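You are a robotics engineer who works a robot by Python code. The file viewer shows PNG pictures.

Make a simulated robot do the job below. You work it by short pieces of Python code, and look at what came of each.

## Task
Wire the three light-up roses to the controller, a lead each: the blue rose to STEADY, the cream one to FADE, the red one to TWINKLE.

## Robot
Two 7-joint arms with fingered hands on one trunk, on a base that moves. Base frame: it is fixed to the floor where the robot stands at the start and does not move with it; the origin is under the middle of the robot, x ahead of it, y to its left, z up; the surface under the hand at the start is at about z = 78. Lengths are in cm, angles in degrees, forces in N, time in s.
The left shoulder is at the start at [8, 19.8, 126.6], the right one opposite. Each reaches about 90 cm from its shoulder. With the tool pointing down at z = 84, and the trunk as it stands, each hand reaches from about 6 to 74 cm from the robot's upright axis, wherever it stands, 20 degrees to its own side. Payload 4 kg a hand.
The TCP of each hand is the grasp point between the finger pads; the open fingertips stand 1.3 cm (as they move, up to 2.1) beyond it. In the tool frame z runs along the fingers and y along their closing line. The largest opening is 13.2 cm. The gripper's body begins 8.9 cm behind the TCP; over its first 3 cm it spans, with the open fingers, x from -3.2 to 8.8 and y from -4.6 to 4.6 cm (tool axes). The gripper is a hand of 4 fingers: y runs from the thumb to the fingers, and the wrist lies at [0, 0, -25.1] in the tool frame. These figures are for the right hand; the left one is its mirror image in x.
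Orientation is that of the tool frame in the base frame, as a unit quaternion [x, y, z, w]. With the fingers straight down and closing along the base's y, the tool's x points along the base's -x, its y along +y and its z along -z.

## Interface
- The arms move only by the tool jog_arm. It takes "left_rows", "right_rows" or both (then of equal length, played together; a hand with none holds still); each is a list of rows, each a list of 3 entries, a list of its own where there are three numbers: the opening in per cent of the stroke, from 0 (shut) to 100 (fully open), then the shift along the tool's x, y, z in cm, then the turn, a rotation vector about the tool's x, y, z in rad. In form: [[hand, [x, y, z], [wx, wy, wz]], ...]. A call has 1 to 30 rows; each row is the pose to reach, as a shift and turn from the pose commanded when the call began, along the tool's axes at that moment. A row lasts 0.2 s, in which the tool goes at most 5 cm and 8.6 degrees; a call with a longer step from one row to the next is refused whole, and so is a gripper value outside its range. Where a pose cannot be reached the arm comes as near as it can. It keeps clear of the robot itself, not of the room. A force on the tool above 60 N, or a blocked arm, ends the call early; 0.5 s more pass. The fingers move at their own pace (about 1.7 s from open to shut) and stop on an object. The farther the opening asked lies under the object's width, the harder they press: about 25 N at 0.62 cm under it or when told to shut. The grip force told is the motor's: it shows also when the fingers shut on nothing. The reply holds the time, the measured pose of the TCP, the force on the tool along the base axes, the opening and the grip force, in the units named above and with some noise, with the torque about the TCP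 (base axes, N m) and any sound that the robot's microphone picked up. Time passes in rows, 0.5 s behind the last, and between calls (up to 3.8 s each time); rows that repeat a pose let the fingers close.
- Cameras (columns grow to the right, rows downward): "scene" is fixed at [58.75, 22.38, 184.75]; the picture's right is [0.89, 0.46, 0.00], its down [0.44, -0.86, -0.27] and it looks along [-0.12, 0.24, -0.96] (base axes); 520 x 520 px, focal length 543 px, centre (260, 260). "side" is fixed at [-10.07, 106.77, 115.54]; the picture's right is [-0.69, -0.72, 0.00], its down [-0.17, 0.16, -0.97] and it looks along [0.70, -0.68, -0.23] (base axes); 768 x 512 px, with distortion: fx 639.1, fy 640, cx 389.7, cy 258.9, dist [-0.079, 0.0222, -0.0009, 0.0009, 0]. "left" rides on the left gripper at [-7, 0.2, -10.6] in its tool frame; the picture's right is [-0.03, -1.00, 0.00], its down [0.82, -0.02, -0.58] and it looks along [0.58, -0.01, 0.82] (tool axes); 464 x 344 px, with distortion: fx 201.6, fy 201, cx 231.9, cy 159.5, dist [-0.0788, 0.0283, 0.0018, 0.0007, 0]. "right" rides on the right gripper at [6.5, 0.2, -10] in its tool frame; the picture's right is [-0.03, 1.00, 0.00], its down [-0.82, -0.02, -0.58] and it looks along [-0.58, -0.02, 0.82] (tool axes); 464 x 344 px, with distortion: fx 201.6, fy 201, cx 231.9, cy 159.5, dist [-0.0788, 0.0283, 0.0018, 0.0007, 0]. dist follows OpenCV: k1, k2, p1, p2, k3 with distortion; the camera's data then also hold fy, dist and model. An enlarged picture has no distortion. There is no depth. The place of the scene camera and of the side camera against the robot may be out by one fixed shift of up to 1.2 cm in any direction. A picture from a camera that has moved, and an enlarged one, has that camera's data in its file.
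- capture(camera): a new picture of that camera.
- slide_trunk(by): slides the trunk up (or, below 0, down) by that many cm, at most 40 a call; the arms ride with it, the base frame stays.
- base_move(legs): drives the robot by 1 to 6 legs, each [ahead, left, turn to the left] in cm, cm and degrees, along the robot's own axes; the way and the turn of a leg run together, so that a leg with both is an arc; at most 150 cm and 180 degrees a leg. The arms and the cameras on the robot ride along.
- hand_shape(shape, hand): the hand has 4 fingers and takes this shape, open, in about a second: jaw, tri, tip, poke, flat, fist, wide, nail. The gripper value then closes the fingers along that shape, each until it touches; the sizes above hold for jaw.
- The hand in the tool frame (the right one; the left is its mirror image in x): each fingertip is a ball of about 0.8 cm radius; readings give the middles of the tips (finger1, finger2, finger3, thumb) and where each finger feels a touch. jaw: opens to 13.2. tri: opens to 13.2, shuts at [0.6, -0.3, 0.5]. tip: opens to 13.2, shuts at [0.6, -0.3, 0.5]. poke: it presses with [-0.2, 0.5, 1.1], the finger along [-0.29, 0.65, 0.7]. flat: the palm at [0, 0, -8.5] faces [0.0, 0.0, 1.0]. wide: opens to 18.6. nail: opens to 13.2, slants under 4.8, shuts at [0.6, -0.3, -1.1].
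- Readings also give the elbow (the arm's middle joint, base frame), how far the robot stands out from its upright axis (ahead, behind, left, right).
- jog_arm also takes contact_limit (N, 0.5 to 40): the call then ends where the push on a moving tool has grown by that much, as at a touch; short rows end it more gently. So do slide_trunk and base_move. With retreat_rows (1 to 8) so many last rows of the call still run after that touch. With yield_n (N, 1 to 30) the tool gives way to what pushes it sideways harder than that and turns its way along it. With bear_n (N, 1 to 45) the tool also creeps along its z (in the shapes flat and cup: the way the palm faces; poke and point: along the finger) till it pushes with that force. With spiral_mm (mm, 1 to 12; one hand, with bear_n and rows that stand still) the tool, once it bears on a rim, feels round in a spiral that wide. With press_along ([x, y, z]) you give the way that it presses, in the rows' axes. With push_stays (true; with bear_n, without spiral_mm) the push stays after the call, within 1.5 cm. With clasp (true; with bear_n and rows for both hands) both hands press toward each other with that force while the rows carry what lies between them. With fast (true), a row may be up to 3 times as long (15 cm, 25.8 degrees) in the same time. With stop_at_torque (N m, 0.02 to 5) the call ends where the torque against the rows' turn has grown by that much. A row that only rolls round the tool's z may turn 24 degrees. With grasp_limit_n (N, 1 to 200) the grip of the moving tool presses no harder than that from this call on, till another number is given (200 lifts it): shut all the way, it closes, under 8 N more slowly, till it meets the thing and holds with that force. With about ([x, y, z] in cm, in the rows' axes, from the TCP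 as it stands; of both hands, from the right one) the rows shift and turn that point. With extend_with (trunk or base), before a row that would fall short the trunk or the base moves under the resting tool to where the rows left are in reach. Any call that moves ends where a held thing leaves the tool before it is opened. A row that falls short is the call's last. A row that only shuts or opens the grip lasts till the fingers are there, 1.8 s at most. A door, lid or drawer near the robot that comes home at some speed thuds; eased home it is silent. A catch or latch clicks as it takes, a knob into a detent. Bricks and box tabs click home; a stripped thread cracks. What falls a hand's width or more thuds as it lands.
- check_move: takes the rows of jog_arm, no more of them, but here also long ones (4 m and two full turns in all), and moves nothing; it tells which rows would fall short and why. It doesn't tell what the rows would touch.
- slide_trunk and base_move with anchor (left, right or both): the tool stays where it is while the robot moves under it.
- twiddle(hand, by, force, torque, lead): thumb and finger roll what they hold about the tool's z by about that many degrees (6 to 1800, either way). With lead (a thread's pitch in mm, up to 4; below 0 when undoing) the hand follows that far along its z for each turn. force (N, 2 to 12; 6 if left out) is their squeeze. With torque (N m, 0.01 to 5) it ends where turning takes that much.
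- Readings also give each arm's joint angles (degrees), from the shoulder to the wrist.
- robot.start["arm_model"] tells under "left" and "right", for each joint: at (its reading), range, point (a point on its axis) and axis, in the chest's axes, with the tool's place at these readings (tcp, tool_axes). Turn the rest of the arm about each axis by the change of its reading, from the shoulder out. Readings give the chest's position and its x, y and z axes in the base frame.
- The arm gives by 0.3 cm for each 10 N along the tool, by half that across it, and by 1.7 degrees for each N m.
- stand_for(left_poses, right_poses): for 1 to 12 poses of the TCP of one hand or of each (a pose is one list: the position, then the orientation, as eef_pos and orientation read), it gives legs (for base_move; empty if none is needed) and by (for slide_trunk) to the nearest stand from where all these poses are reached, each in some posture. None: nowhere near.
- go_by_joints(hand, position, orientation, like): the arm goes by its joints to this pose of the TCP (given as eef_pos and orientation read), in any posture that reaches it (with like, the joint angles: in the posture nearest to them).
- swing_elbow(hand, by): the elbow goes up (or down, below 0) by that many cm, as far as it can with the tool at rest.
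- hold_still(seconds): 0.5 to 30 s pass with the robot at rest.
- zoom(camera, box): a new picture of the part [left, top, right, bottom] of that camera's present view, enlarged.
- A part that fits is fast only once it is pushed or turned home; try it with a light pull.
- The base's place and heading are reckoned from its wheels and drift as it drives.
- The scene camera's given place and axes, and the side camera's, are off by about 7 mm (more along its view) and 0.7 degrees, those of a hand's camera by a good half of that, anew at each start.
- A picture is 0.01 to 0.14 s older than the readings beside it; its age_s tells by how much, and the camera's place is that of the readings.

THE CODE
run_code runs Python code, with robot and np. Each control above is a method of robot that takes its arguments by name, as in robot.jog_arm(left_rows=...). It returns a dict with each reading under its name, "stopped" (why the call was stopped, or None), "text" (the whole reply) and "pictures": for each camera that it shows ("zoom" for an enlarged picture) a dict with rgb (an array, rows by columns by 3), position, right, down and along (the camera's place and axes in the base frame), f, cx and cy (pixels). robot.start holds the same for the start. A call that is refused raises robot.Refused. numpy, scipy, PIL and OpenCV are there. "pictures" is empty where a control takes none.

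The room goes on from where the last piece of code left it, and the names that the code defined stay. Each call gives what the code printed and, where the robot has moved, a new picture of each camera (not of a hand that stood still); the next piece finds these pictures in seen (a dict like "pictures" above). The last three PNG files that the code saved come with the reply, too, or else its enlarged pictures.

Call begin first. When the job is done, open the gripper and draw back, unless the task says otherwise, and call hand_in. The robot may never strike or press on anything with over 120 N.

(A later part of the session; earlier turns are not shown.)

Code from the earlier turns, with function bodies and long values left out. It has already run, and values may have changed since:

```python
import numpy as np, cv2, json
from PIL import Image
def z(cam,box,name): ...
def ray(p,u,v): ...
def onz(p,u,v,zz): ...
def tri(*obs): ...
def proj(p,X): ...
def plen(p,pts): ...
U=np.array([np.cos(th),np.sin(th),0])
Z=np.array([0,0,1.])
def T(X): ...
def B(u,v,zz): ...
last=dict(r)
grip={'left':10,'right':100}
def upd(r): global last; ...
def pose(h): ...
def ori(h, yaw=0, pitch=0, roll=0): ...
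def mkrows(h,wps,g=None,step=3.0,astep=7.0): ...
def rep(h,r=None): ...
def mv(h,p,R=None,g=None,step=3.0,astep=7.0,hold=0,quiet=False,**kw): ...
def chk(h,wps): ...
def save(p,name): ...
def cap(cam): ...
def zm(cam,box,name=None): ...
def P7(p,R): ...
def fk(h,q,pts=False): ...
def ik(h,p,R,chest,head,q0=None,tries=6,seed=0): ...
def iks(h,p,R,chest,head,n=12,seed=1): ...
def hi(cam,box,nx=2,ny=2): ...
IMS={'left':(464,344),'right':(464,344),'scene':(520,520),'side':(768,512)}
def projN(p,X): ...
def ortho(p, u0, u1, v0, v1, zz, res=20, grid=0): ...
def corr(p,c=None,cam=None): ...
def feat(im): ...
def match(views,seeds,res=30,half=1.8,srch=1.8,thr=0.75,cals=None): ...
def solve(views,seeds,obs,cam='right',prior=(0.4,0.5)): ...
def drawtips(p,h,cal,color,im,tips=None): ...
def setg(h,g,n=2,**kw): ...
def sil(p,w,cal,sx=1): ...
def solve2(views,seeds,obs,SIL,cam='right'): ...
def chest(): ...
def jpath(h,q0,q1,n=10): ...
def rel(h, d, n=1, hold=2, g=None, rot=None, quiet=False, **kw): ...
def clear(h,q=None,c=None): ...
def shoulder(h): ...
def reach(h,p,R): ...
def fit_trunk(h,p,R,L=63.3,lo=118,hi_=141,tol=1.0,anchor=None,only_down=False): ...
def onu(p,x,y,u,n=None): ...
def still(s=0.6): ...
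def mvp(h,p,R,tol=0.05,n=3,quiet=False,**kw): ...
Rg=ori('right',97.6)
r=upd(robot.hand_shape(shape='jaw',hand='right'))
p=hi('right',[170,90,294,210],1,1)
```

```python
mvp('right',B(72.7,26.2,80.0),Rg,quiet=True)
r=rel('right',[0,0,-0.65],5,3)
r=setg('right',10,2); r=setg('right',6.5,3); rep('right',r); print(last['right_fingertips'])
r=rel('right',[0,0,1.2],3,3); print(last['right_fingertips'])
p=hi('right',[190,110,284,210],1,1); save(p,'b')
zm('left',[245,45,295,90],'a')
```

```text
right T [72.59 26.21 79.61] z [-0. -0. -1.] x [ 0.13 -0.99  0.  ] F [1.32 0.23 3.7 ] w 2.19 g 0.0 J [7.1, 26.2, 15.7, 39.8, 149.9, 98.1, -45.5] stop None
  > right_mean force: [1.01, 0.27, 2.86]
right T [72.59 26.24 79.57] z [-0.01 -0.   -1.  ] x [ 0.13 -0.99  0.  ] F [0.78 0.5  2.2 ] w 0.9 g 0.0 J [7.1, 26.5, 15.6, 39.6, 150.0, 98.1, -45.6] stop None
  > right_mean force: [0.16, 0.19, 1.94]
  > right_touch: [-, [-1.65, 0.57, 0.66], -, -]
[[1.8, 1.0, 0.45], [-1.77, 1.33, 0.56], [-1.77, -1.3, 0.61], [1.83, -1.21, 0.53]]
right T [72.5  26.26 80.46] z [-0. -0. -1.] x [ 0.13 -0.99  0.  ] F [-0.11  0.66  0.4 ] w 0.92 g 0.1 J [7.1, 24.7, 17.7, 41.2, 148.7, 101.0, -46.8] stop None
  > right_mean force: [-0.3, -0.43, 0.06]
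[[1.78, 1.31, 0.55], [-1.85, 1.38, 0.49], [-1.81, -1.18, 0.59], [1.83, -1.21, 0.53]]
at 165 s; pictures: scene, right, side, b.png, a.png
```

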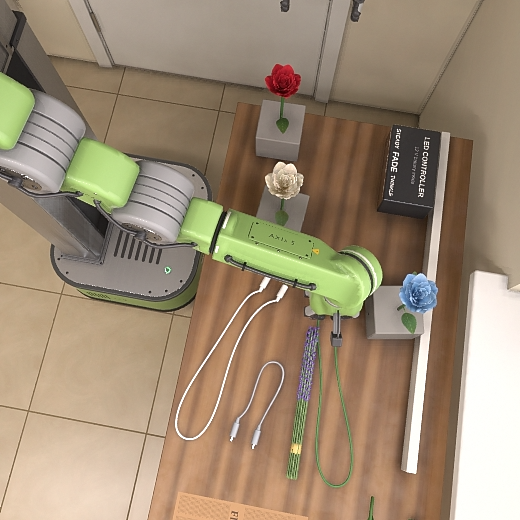

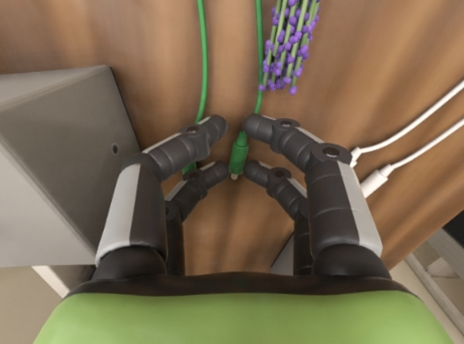

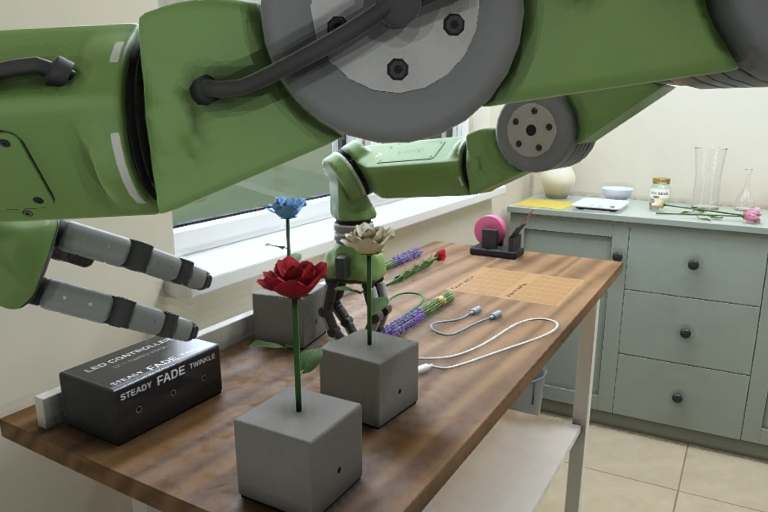

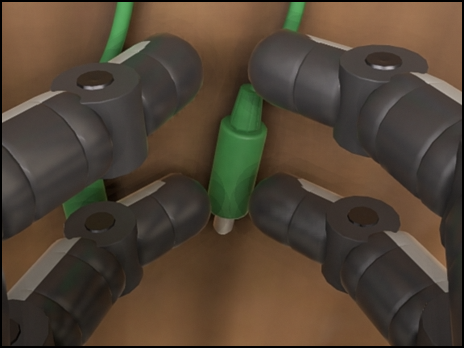

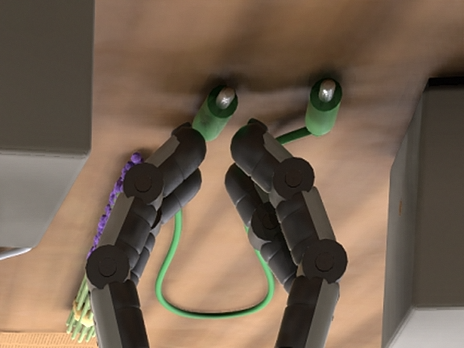

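```python
setg('right',17,1)
mv('right',B(71.5,26,90),Rg,hold=1,quiet=True)
r=upd(robot.hand_shape(shape='nail',hand='right')); setg('right',16,3)
mv('right',B(72.5,47,85),ori('right',90),hold=2); print(clear('right'),last['right_fingertips'])
def box_at(cam,X,w,h=None):
    p=cap(cam); c=proj(p,X); h=h or w*IMS[cam][1]/IMS[cam][0]
    l=np.clip(c[0]-w/2,0,IMS[cam][0]-w); t=np.clip(c[1]-h/2,0,IMS[cam][1]-h)
    return [l,t,l+w,t+h]
q=hi('left',box_at('left',B(72.5,47,87.5),90),2,2); save(q,'a')
def orthov(p,O,ax,ay,w,h,res=60,grid=1):
    # plane through O; ax = picture right, ay = picture up; centred on O
    xs=(np.arange(int(w*res))+.5)/res-w/2; ys=h/2-(np.arange(int(h*res))+.5)/res
    X=O+xs[None,:,None]*ax+ys[:,None,None]*ay
    m=projN(p,X).astype(np.float32); im=cv2.remap(p['rgb'],m[...,0]-.5,m[...,1]-.5,cv2.INTER_CUBIC)
    if grid:
        ov=im.copy()
        for a in np.arange(np.ceil(-w/2/grid)*grid,w/2,grid): x=int(round((a+w/2)*res-.5)); cv2.line(ov,(x,0),(x,im.shape[0]),(255,0,0) if abs(a)<1e-6 else (0,255,255),1)
        for a in np.arange(np.ceil(-h/2/grid)*grid,h/2,grid): y=int(round((h/2-a)*res-.5)); cv2.line(ov,(0,y),(im.shape[1],y),(255,0,0) if abs(a)<1e-6 else (0,255,255),1)
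        im=cv2.addWeighted(im,.65,ov,.35,0)
    return im
P,R=pose('right')
Image.fromarray(orthov(q,P+R.apply([-1.8,0,-3]),U,Z,16,10)).save('b.png')
```

```text
right T [72.53 46.96 84.76] z [ 0. -0. -1.] x [ 0. -1.  0.] F [-0.11  0.34 -0.2 ] w 2.03 g 0.0 J [-16.0, 25.0, 19.9, 45.8, 144.4, 110.0, -20.6] stop None
  > right_mean force: [0.39, 0.38, 0.29]
({'cream': array([ 3.5,  3.8, 12. ]), 'red': array([10.4, 11.4, 18.8]), 'blue': array([15.7, 15.1, 34.9])}, array([ 42.78,  38.86, 113.32])) [[1.88, 1.76, -1.1], [-1.8, 1.95, -1.12], [-1.82, -1.88, -1.1], [1.87, -1.97, -1.14]]
at 173 s; pictures: scene, right, side, a.png, b.png
```

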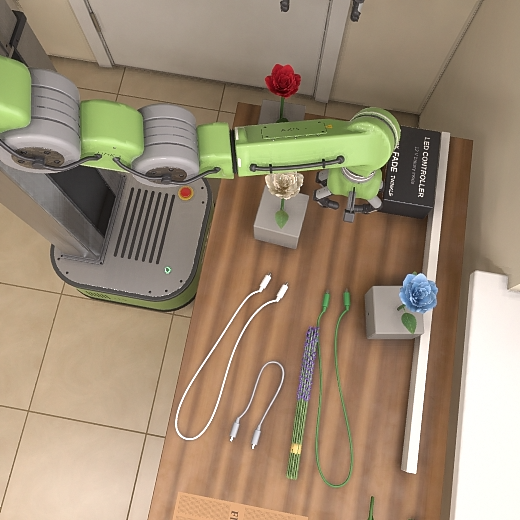

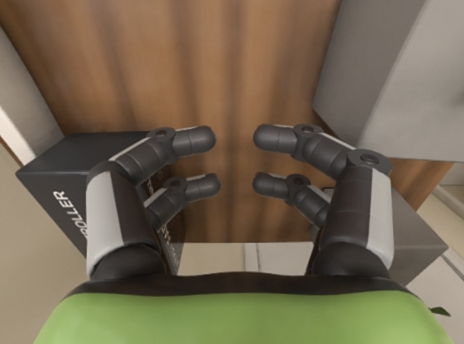

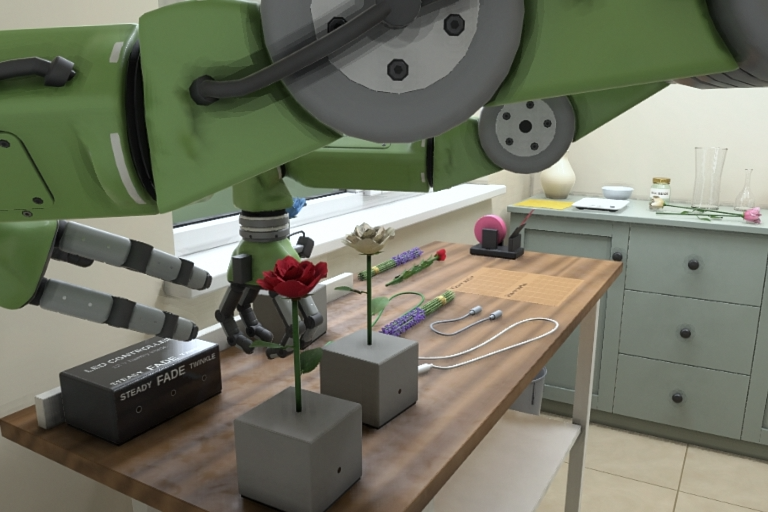

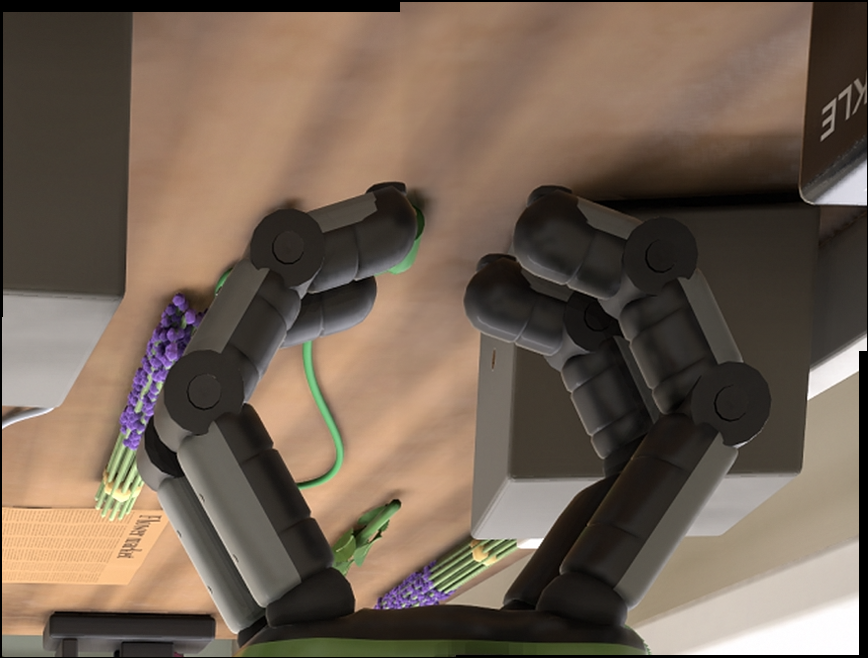

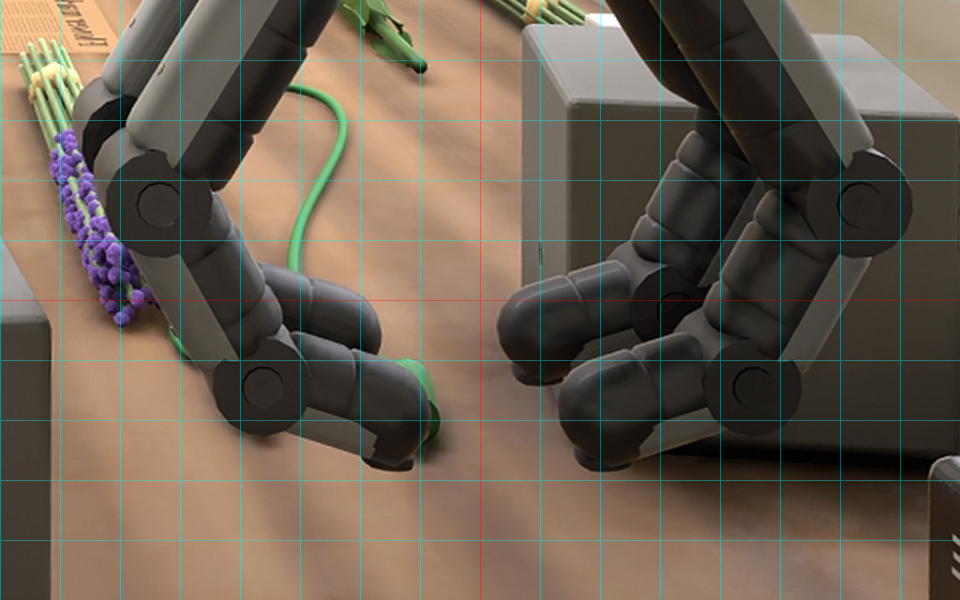

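```python
mv('right',B(72.5,40,86),ori('right',90),hold=1,quiet=True)
mv('right',B(71.5,26,90),ori('right',90),hold=1,quiet=True)
r=upd(robot.hand_shape(shape='jaw',hand='right')); setg('right',17,2)
mvp('right',B(72.3,26.2,82),ori('right',88))
def look(u,v,w=12,res=60,zz=78.7,box=[160,80,304,220],name='b',n=1):
    p=hi('right',box,n,n); im=ortho(corr(p),u-w/2,u+w/2,v-w/2,v+w/2,zz,res,1)
    if name: Image.fromarray(im).save(name+'.png')
    return p
p=look(74,27)
```

```text
right T [72.48 26.18 81.97] z [ 0.  0. -1.] x [-0.04 -1.   -0.  ] F [-0.04  0.22  0.7 ] w 2.32 g 0.0 J [7.3, 22.9, 19.3, 45.0, 146.8, 105.5, -39.4] stop None
  > right_mean force: [0.28, -0.21, -0.22]
at 184 s; pictures: scene, right, side, b.png
```

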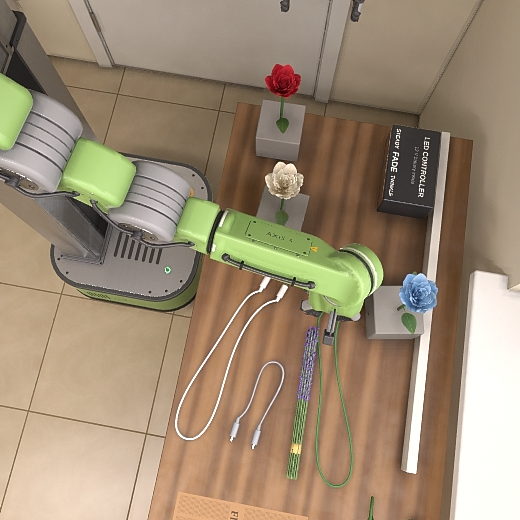

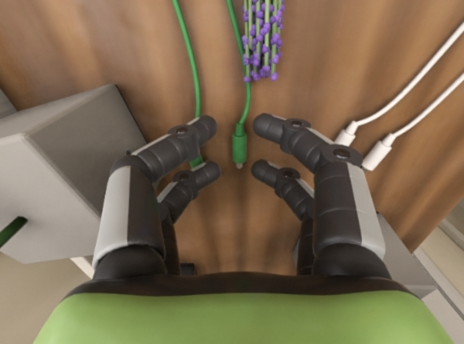

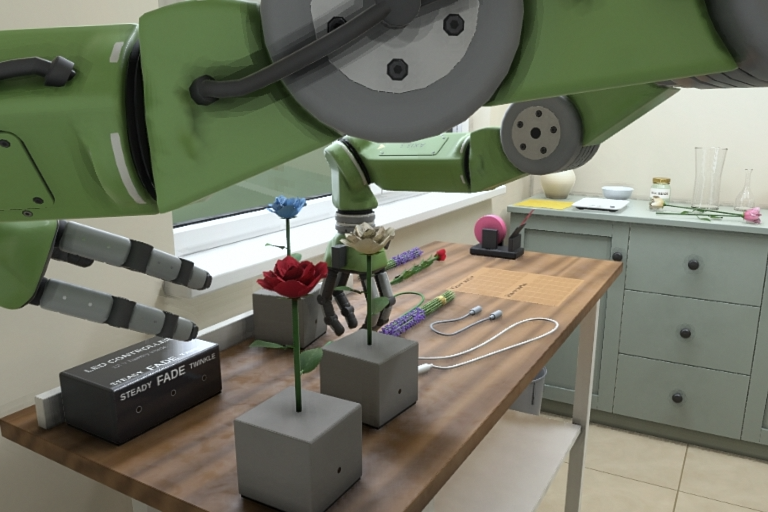

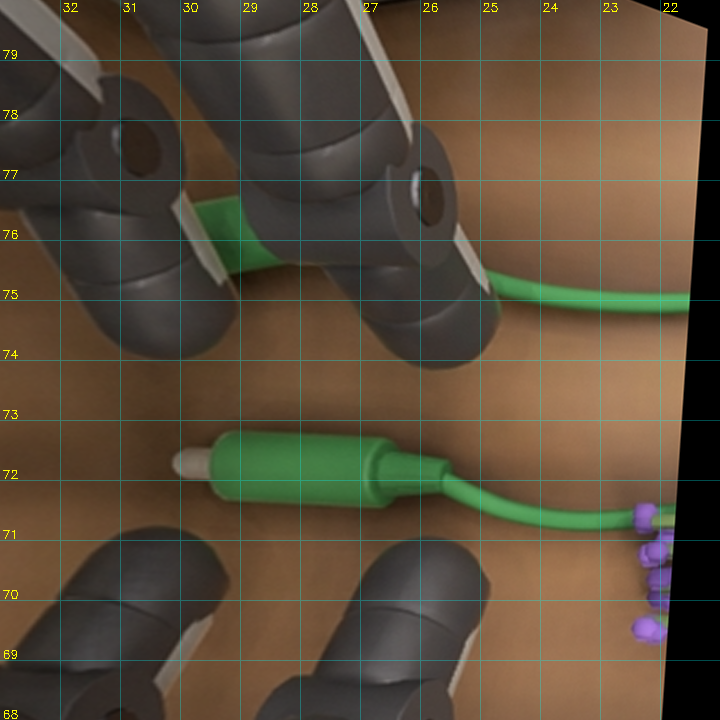

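```python
Rg=ori('right',87)
mvp('right',B(72.08,26.1,80.1),Rg,quiet=True)
r=rel('right',[0,0,-0.55],5,3)
r=setg('right',4,4); rep('right',r); print(last['right_fingertips'])
r=rel('right',[0,0,0.1],1,1,quiet=True)
r=rel('right',[0.2,5,0],10,1)
p=hi('right',[190,110,284,210],1,1); save(p,'b')
```

```text
right T [72.   26.04 79.69] z [ 0.  0. -1.] x [-0.05 -1.   -0.  ] F [ 0.16 -0.15  0.3 ] w 2.32 g 0.0 J [7.5, 24.0, 15.9, 43.5, 149.4, 100.0, -36.1] stop None
  > right_mean force: [0.07, 0.08, 0.21]
right T [71.98 26.03 79.68] z [ 0.  0. -1.] x [-0.05 -1.   -0.  ] F [0.85 0.06 1.1 ] w 0.45 g 0.2 J [7.6, 23.9, 16.0, 43.6, 149.5, 100.1, -36.1] stop None
  > right_mean force: [-0.01, -0.14, 1.46]
  > right_touch: [-, [-1.87, 0.52, 0.83], [-1.79, -0.59, 0.98], -]
[[1.82, 1.0, 0.57], [-1.77, 1.08, 0.64], [-1.81, -1.35, 0.6], [1.72, -1.0, 0.49]]
right T [72.16 31.14 79.86] z [ 0.  0. -1.] x [-0.05 -1.   -0.  ] F [-0.19 -0.99  0.2 ] w 0.47 g 0.0 J [1.8, 23.0, 16.4, 44.9, 148.9, 101.1, -30.8] stop None
  > right_touch: [-, [-1.94, 0.49, 0.9], [-1.79, -0.49, 0.86], -]
at 195 s; pictures: scene, right, side, b.png
```

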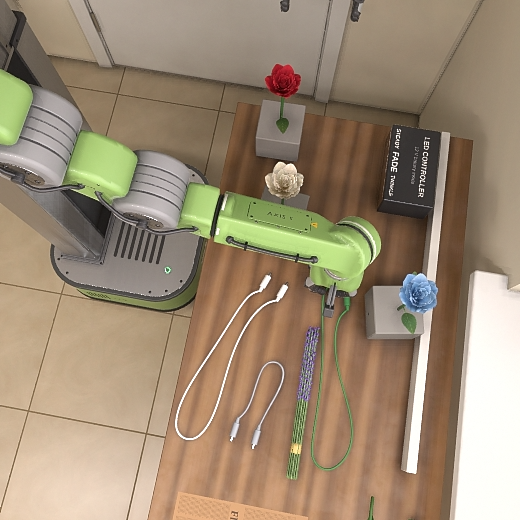

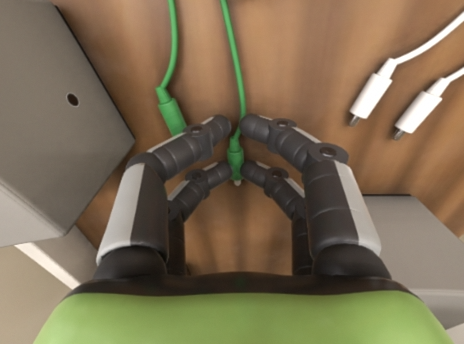

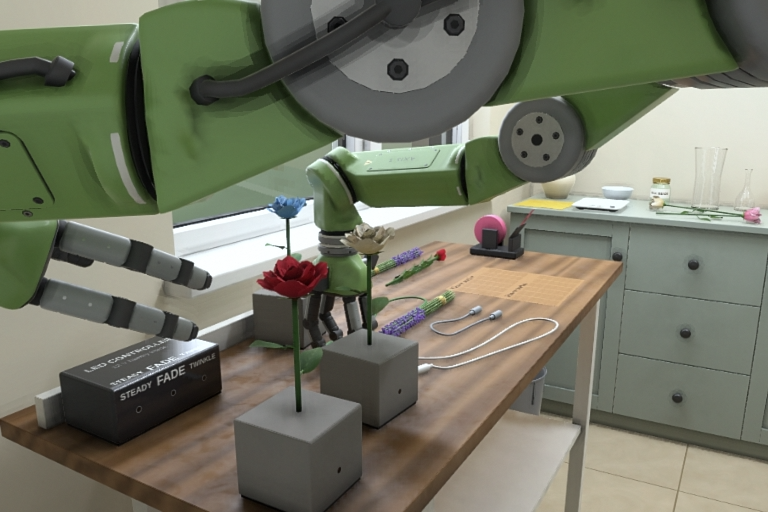

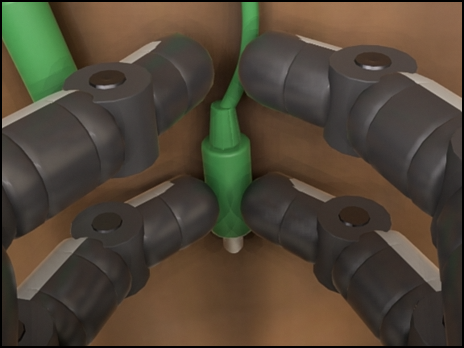

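```python
r=rel('right',[1.0,5,0],10,1); print(clear('right'))
setg('right',17,2)
r=rel('right',[0,0,3],3,1,quiet=True)
mv('right',B(73,34,89.5),Rg,hold=1,quiet=True)
r=upd(robot.hand_shape(shape='nail',hand='right')); setg('right',17,3)
mvp('right',B(73.1,36,81),Rg); print(clear('right'))
p=look(73,38,box=[160,70,304,210])
```

```text
right T [73.56 36.14 79.74] z [ 0.    0.01 -1.  ] x [-0.05 -1.   -0.01] F [ 0.13 -0.25  2.7 ] w 0.42 g 0.1 J [-3.9, 27.3, 13.4, 41.7, 150.2, 98.4, -24.1] stop None
  > right_touch: [-, [-1.86, 0.49, 0.88], [-1.89, -0.46, 0.91], -]
({'cream': array([ 1. ,  5. , 12.3]), 'red': array([16.6, 20.4, 21.8]), 'blue': array([ 5.6,  6.3, 33.2])}, array([ 43.28,  34.36, 112.79]))
right T [73.19 35.99 81.02] z [-0.  0. -1.] x [-0.05 -1.   -0.  ] F [-0.16  0.15 -0.9 ] w 2.23 g 0.0 J [-3.8, 25.4, 15.8, 43.9, 148.0, 102.7, -26.4] stop None
  > right_mean force: [-0.31, 0.1, -0.03]
({'cream': array([ 1.8,  5. , 12.5]), 'red': array([16.9, 20.5, 21.9]), 'blue': array([ 6.1,  6.3, 33.5])}, array([ 42.95,  34.29, 112.65]))
at 208 s; pictures: scene, right, side, b.png
```

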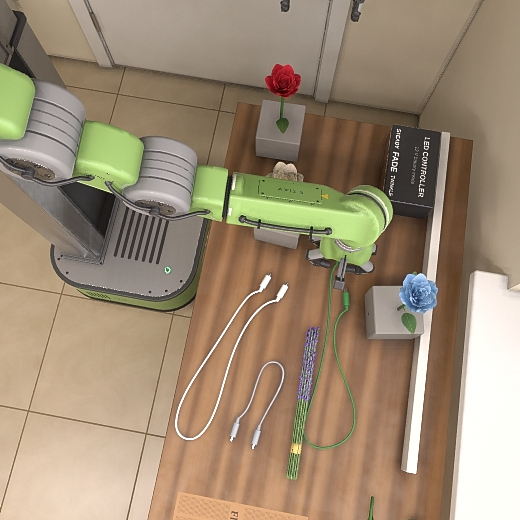

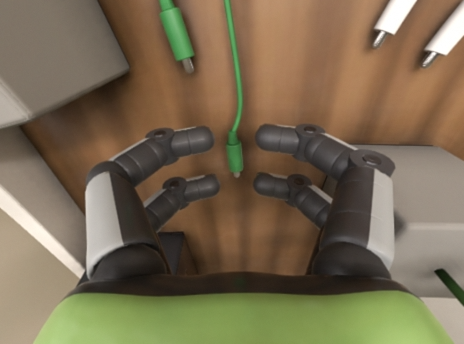

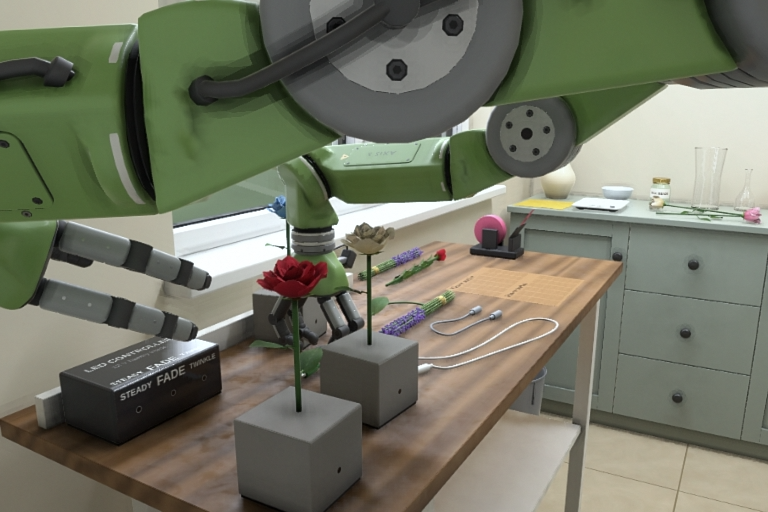

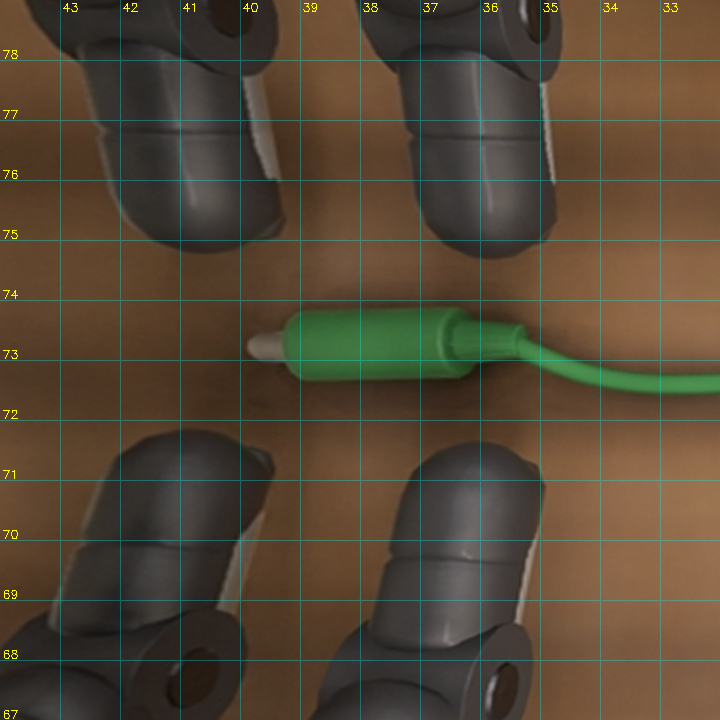

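```python
r=upd(robot.slide_trunk(by=3)); print(T(chest()[0]))
Rg=ori('right',91.3)
mvp('right',B(73.33,35.65,80.5),Rg)
r=upd(robot.swing_elbow(hand='right',by=5)); rep('right',r); print(clear('right'),T(chest()[0]))
q=hi('left',[130,60,330,200],2,2); save(q,'a')
```

```text
[ 14.61  53.21 140.78]
right T [73.35 35.57 80.68] z [ 0.01  0.   -1.  ] x [ 0.03 -1.   -0.  ] F [-0.07 -0.92  0.4 ] w 2.23 g 0.2 J [-3.4, 29.9, 9.9, 38.1, 152.5, 92.6, -26.8] stop None
  > right_mean force: [0.25, -0.27, -0.04]
right T [73.37 35.6  80.64] z [ 0.01  0.   -1.  ] x [ 0.03 -1.   -0.  ] F [-0.29  0.09  0.2 ] w 2.23 g 0.3 J [-3.4, 33.5, 9.7, 27.6, 156.0, 83.5, -23.2] stop None
({'cream': array([ 3.2,  5.4, 15.6]), 'red': array([18. , 20.8, 24.2]), 'blue': array([ 5.5,  5.9, 33.5])}, array([ 45.6 ,  34.31, 119.29])) [ 14.75  53.23 143.01]
at 214 s; pictures: scene, right, left, side, a.png
```

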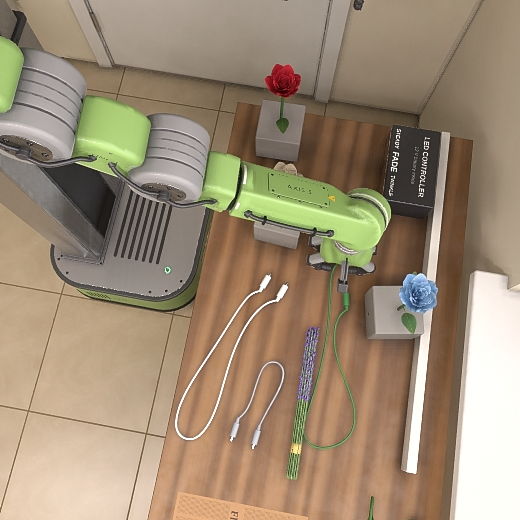

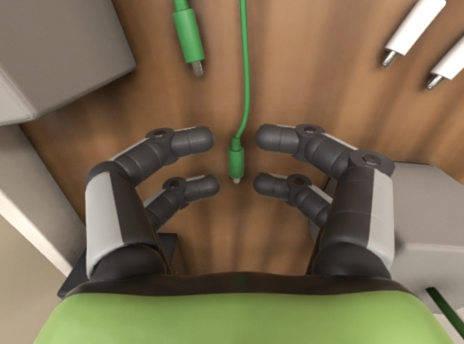

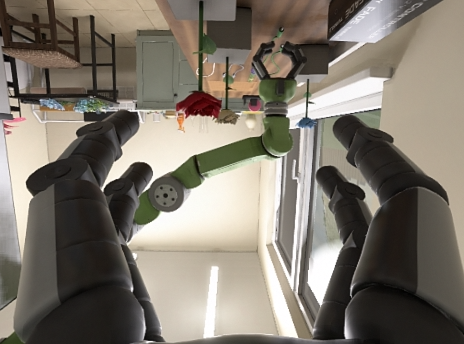

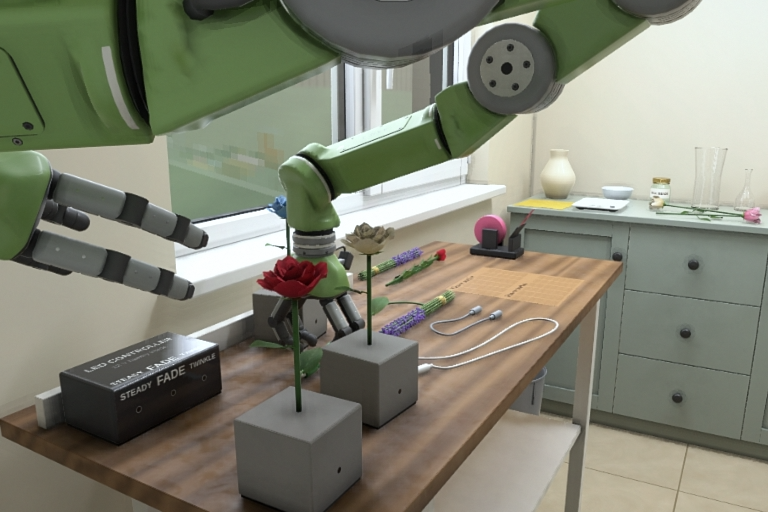

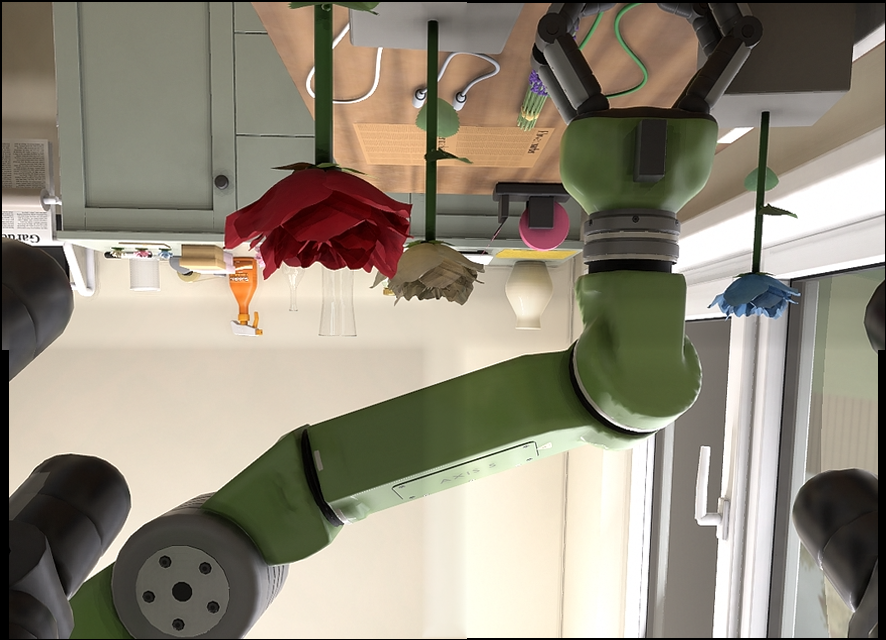

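```python
r=upd(robot.slide_trunk(by=-3,anchor='right')); rep('right',r); print(T(chest()[0]))
mvp('right',B(73.33,35.65,78.8),Rg); print(clear('right'),T(chest()[0]))
r=rel('right',[0,0,-1.3],13,2,contact_limit=3); print(clear('right'),T(chest()[0]))
r=still(); rep('right',r); print(last['right_fingertips'])
p=hi('right',[190,110,284,220],1,1); save(p,'a')
```

```text
right T [73.37 35.59 80.71] z [ 0.01  0.   -1.  ] x [ 0.03 -1.   -0.  ] F [-0.44 -0.08 -0.2 ] w 2.23 g 0.0 J [-3.4, 28.1, 13.9, 36.4, 152.3, 93.1, -27.0] stop None
[ 14.65  53.33 140.52]
right T [73.42 35.54 78.74] z [-0.01 -0.   -1.  ] x [ 0.03 -1.    0.  ] F [-0.15 -0.16  0.  ] w 2.23 g 0.0 J [-3.3, 33.5, 8.4, 31.4, 154.3, 87.5, -24.7] stop None
  > right_mean force: [-0.01, 0.16, 0.03]
({'cream': array([ 1.7,  5.5, 13.5]), 'red': array([17.2, 20.9, 22.7]), 'blue': array([ 4.8,  5.8, 32.6])}, array([ 45.28,  34.36, 116.48])) [ 14.65  53.33 140.52]
right T [73.43 35.63 77.68] z [-0.01 -0.   -1.  ] x [ 0.03 -1.    0.  ] F [ 0.67 -0.2   1.5 ] w 2.24 g 0.1 J [-3.5, 37.4, 4.2, 28.0, 156.0, 83.0, -22.8] stop stopped in row 14 (right hand): the force on the tool changed by as much as was asked; the commanded pose now lies on the row's line, as far along as the tool got
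  > right_touch: [-, [-2.01, 1.6, -0.28], -, [1.86, -1.99, -0.29]]
  > stopped in row 14 (right hand): the force on the tool changed by as much as was asked; the commanded pose now lies on the row's line, as far along as the tool got
({'cream': array([ 1.1,  5.4, 13.5]), 'red': array([17. , 20.8, 22.6]), 'blue': array([ 4.6,  5.9, 32.1])}, array([ 46.15,  34.48, 117.07])) [ 14.65  53.33 140.52]
right T [73.42 35.64 77.67] z [-0.01 -0.   -1.  ] x [ 0.03 -1.    0.  ] F [0.47 0.17 1.  ] w 2.28 g 0.1 J [-3.5, 37.5, 4.2, 28.0, 156.1, 83.0, -22.8] stop None
  > right_mean force: [-0.18, 0.3, 1.18]
  > right_touch: [-, [-1.91, 1.52, -0.33], -, -]
[[1.76, 1.9, -1.04], [-1.85, 1.92, -1.01], [-1.75, -1.9, -1.14], [1.79, -1.87, -1.08]]
at 223 s; pictures: scene, right, left, side, a.png
```

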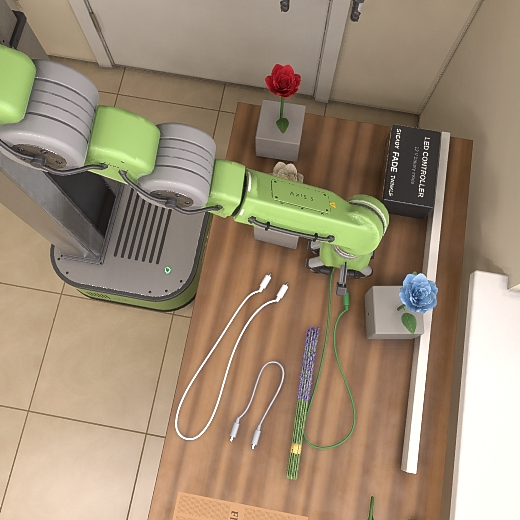

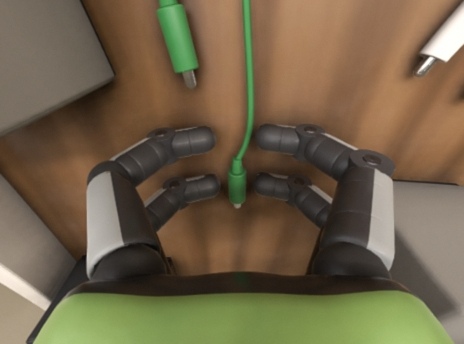

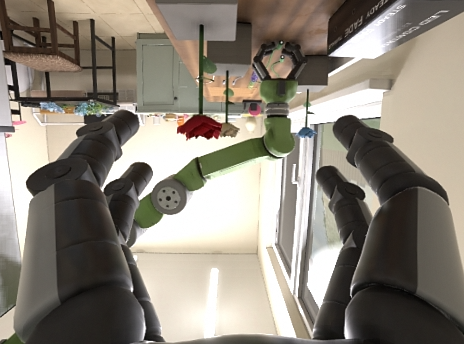

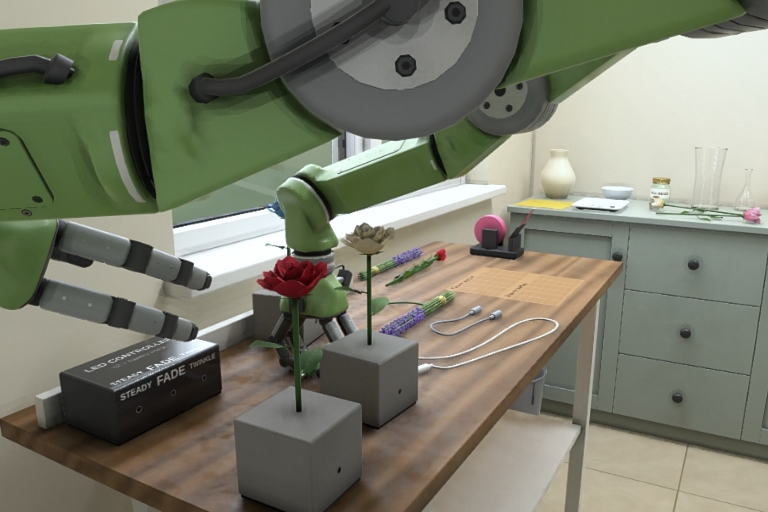

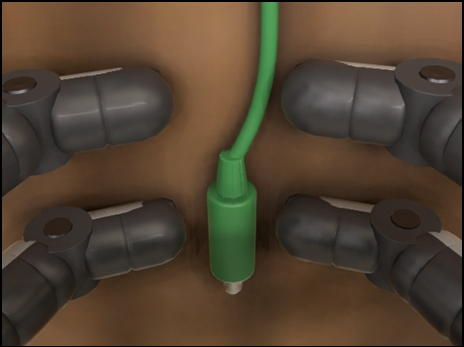

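```python
grip['right']=0
r=upd(robot.jog_arm(right_rows=[[0,[0,0,0],[0,0,0]]]*4,bear_n=3,grasp_limit_n=6)); rep('right',r); print(last['right_fingertips'])
p=hi('right',[190,110,284,220],1,1); save(p,'a')
r=rel('right',[0,0,3],4,2); print(last['right_fingertips'])
p=hi('right',[190,110,284,220],1,1); save(p,'b')
zm('left',box_at('left',B(73.4,37,81.5),50),'c')
```

```text
right T [73.45 35.7  77.69] z [-0.01 -0.01 -1.  ] x [ 0.03 -1.    0.01] F [ 0.43 -0.65  2.8 ] w 0.3 g 5.8 J [-3.5, 37.9, 3.9, 27.7, 156.0, 82.6, -22.6] stop None
  > right_mean force: [-0.27, -0.35, 4.01]
  > right_touch: [[1.75, 0.6, -0.3], [-1.94, 0.48, -1.02], [-1.87, -0.71, -1.01], [1.72, -0.81, -0.26]]
[[1.82, 0.65, -1.09], [-1.82, 1.03, -1.2], [-1.78, -1.35, -1.14], [1.81, -0.72, -1.12]]
right T [73.29 35.54 80.44] z [-0.01 -0.   -1.  ] x [ 0.03 -1.    0.  ] F [ 0.15 -0.88 -0.8 ] w 0.26 g 6.1 J [-3.4, 29.2, 13.3, 35.2, 152.0, 93.3, -27.0] stop None
  > right_mean force: [-0.07, -0.07, 0.17]
  > right_touch: [-, [-1.9, 0.46, -1.1], [-1.73, -0.72, -0.92], -]
[[1.75, 0.57, -0.94], [-1.82, 1.03, -1.2], [-1.78, -1.35, -1.14], [1.77, -0.84, -1.01]]
at 227 s; pictures: scene, right, side, a.png, b.png, c.png
```

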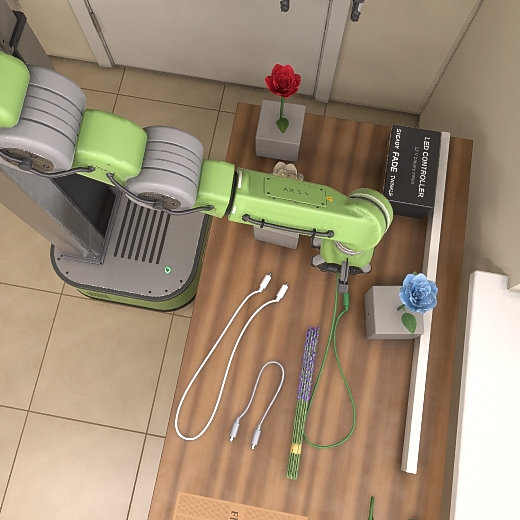

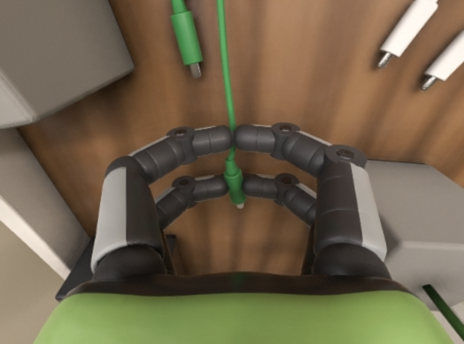

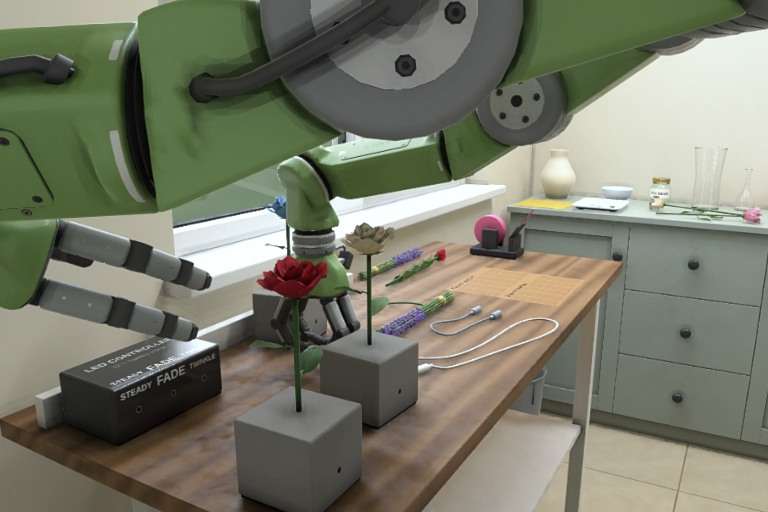

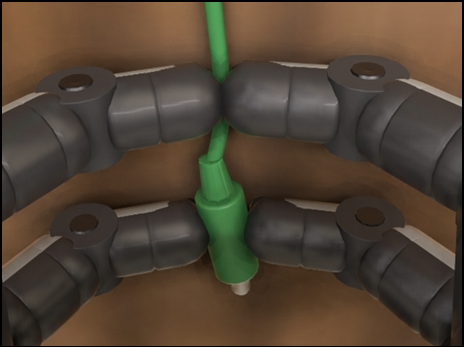

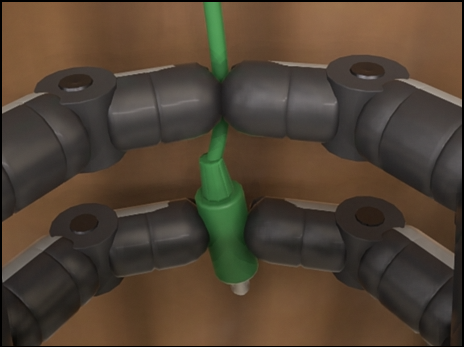

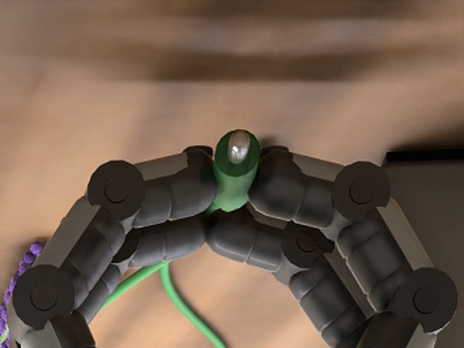

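```python
ims=[]
for gl in (12,20):
    r=setg('right',0,4,grasp_limit_n=gl); rep('right',r); print(last['right_fingertips'])
    p=hi('right',[200,120,274,220],1,1); ims.append(p['rgb'])
r=still(3); rep('right',r)
p=hi('right',[200,120,274,220],1,1); ims.append(p['rgb'])
Image.fromarray(np.hstack([i[:340,80:380] for i in ims])).save('a.png')
zm('left',box_at('left',B(73.4,37,81.5),50),'c')
```

```text
right T [73.3  35.55 80.43] z [-0.01 -0.   -1.  ] x [ 0.03 -1.    0.  ] F [-0.21 -0.35  0.5 ] w 0.15 g 11.6 J [-3.4, 29.3, 13.2, 35.2, 152.0, 93.3, -27.0] stop None
  > right_mean force: [0.01, -0.15, -0.13]
  > right_touch: [-, [-1.82, 0.5, -1.02], [-1.78, -0.75, -1.11], -]
[[1.75, 0.57, -0.94], [-1.83, 0.91, -1.25], [-1.84, -1.19, -1.24], [1.77, -0.84, -1.01]]
right T [73.3  35.55 80.43] z [-0.01 -0.   -1.  ] x [ 0.03 -1.    0.  ] F [ 0.71 -0.42  0.1 ] w 0.04 g 19.9 J [-3.4, 29.3, 13.2, 35.2, 152.0, 93.3, -27.0] stop None
  > right_mean force: [0.01, 0.11, -0.04]
  > right_touch: [-, [-1.86, 0.5, -1.04], [-1.71, -0.69, -1.05], -]
[[1.77, 0.56, -0.99], [-1.83, 0.91, -1.25], [-1.84, -1.19, -1.24], [1.77, -0.84, -1.01]]
right T [73.3  35.55 80.43] z [-0.01 -0.   -1.  ] x [ 0.03 -1.    0.  ] F [ 0.78 -0.55  0.7 ] w 0.04 g 20.2 J [-3.4, 29.3, 13.2, 35.2, 152.0, 93.3, -27.0] stop None
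  > right_mean force: [0.06, -0.03, 0.06]
  > right_touch: [-, [-1.95, 0.46, -0.95], [-1.68, -0.64, -1.03], -]
at 235 s; pictures: scene, side, a.png, c.png
```

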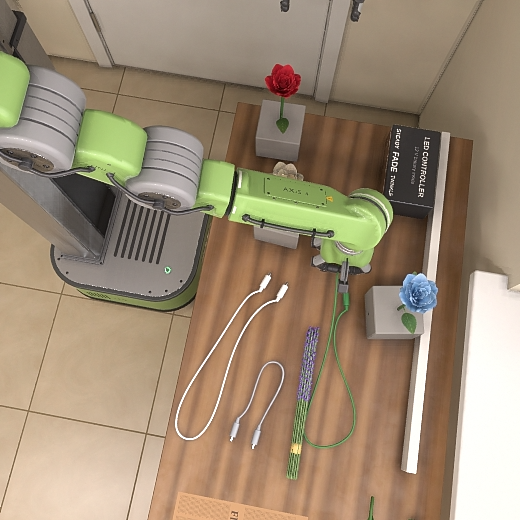

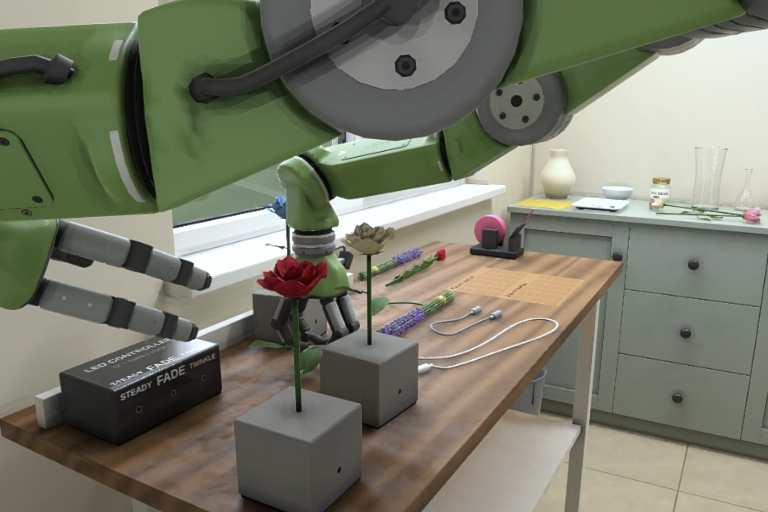

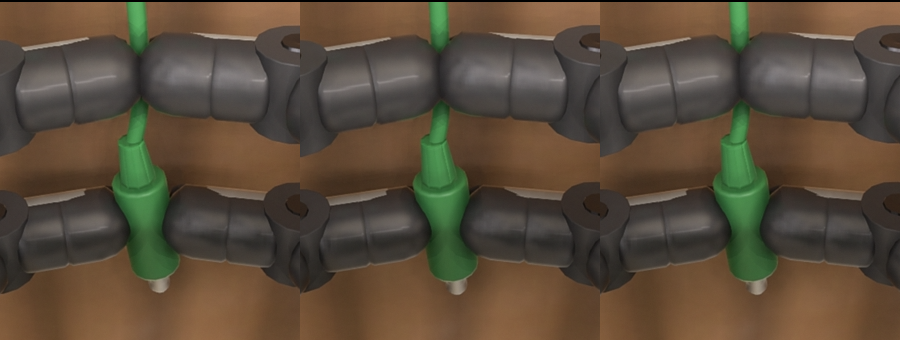

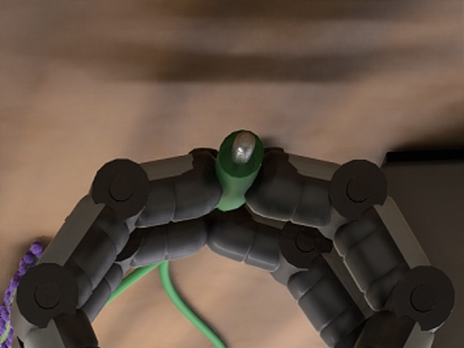

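```python
mv('right',B(73,42,83),ori('right',90),step=1.5,hold=1); print(clear('right'))
mv('right',B(72.6,52,83),ori('right',90),step=1.5,hold=1); print(clear('right'))
r=upd(robot.slide_trunk(by=-5,anchor='right')); print(r['text'])
mv('right',B(72.3,57,82),ori('right',60),step=1.5,hold=1); print(clear('right'),T(chest()[0]))
mv('right',B(72.3,58,82),ori('right',-8),step=1.5,hold=1); print(clear('right'),T(chest()[0]))
```

```text
right T [73.05 42.19 83.21] z [-0. -0. -1.] x [-0. -1.  0.] F [ 0.57 -0.17 -0.2 ] w 0.04 g 19.2 J [-10.8, 26.6, 17.3, 38.9, 149.2, 99.6, -20.7] stop None
  > right_touch: [-, [-1.86, 0.46, -1.03], [-1.74, -0.63, -0.9], -]
({'cream': array([ 3. ,  3.5, 13.5]), 'red': array([13.3, 15.2, 21. ]), 'blue': array([11.3, 11. , 34.6])}, array([ 43.56,  37.18, 115.96]))
right T [72.53 51.71 82.86] z [ 0.    0.01 -1.  ] x [ 0.   -1.   -0.01] F [ 0.51 -0.05  0.2 ] w 0.04 g 20.3 J [-20.8, 35.7, 10.0, 33.0, 152.2, 93.6, -8.1] stop None
  > right_touch: [-, [-1.87, 0.46, -0.97], [-1.71, -0.64, -1.02], -]
({'cream': array([ 4.4,  6.4, 13.6]), 'red': array([ 7.7,  8.6, 18.5]), 'blue': array([18.9, 19.3, 35.3])}, array([ 44.99,  41.69, 117.86]))
t: 240.9
left_eef_pos: [37.18, 90.62, 96.88]
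left_orientation: [0.687, -0.513, 0.414, 0.306]
left_wrist_force: [-1.2, -0.1, 0.2]
left_ft_torque: [-0.02, 0.0, -0.03]
left_width: 11.18
left_gripper_force: 0.1
left_shape: jaw
left_fingertips: [[-1.73, 6.51, 0.65], [1.75, 6.47, 0.52], [1.78, -6.42, 0.46], [-1.93, -6.4, 0.48]]
left_joint angles: [34.0, -0.7, 59.5, 29.1, 128.8, -161.9, -127.2]
left_elbow: [10.97, 88.43, 113.27]
right_eef_pos: [54.56, 70.37, 82.87]
right_orientation: [0.803, -0.597, 0.0, -0.003]
right_wrist_force: [-0.2, -0.7, -0.4]
right_ft_torque: [-0.01, -0.02, 0.0]
right_width: 0.04
right_gripper_force: 20.1
right_shape: nail
right_fingertips: [[1.77, 0.56, -0.99], [-1.83, 0.91, -1.25], [-1.84, -1.19, -1.24], [1.77, -0.84, -1.01]]
right_touch: [-, [-1.92, 0.5, -0.9], [-1.7, -0.67, -1.0], -]
right_joint angles: [-20.9, 30.6, 15.3, 42.7, 146.1, 107.0, -14.0]
right_elbow: [29.96, 51.95, 112.71]
trunk travel left (down, up): [-76.4, 7.6]
robot x, y, heading: [-1.44, 55.11, 16.0]
stands out: [64.9, 27.5, 51.5, 28.4]
chest position: [-1.36, 55.17, 135.9]
chest axes: [[0.9619, 0.2733, -0.0027], [-0.2733, 0.9619, -0.0011], [0.0022, 0.0018, 1.0]]
right T [72.37 57.04 81.99] z [-0.  0. -1.] x [-0.5  -0.87 -0.  ] F [-0.63  1.02  0.6 ] w 0.04 g 20.3 J [-26.0, 40.3, 6.3, 37.0, 149.2, 100.4, 24.3] stop None
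  > right_touch: [-, [-1.89, 0.52, -0.96], [-1.68, -0.74, -1.07], -]
({'cream': array([ 4.3,  9.9, 10.8]), 'red': array([ 4. ,  6.3, 14.5]), 'blue': array([23.3, 24.2, 34.8])}, array([ 45.13,  44.14, 114.22])) [ 14.56  53.25 135.87]
right T [72.39 58.18 81.88] z [ 0.   -0.01 -1.  ] x [-0.99  0.13 -0.01] F [ 0.75 -0.64  0.  ] w 0.04 g 19.8 J [-27.3, 43.9, 1.1, 37.8, 149.0, 99.5, 93.8] stop None
  > right_touch: [-, [-1.98, 0.43, -0.84], [-1.7, -0.71, -0.96], -]
({'cream': array([ 4.9, 10.9, 11. ]), 'red': array([ 3.4,  5.9, 14.2]), 'blue': array([24.6, 25.4, 35. ])}, array([ 45.33,  44.92, 114.52])) [ 14.54  53.28 135.87]
at 245 s; pictures: scene, right, left, side
```

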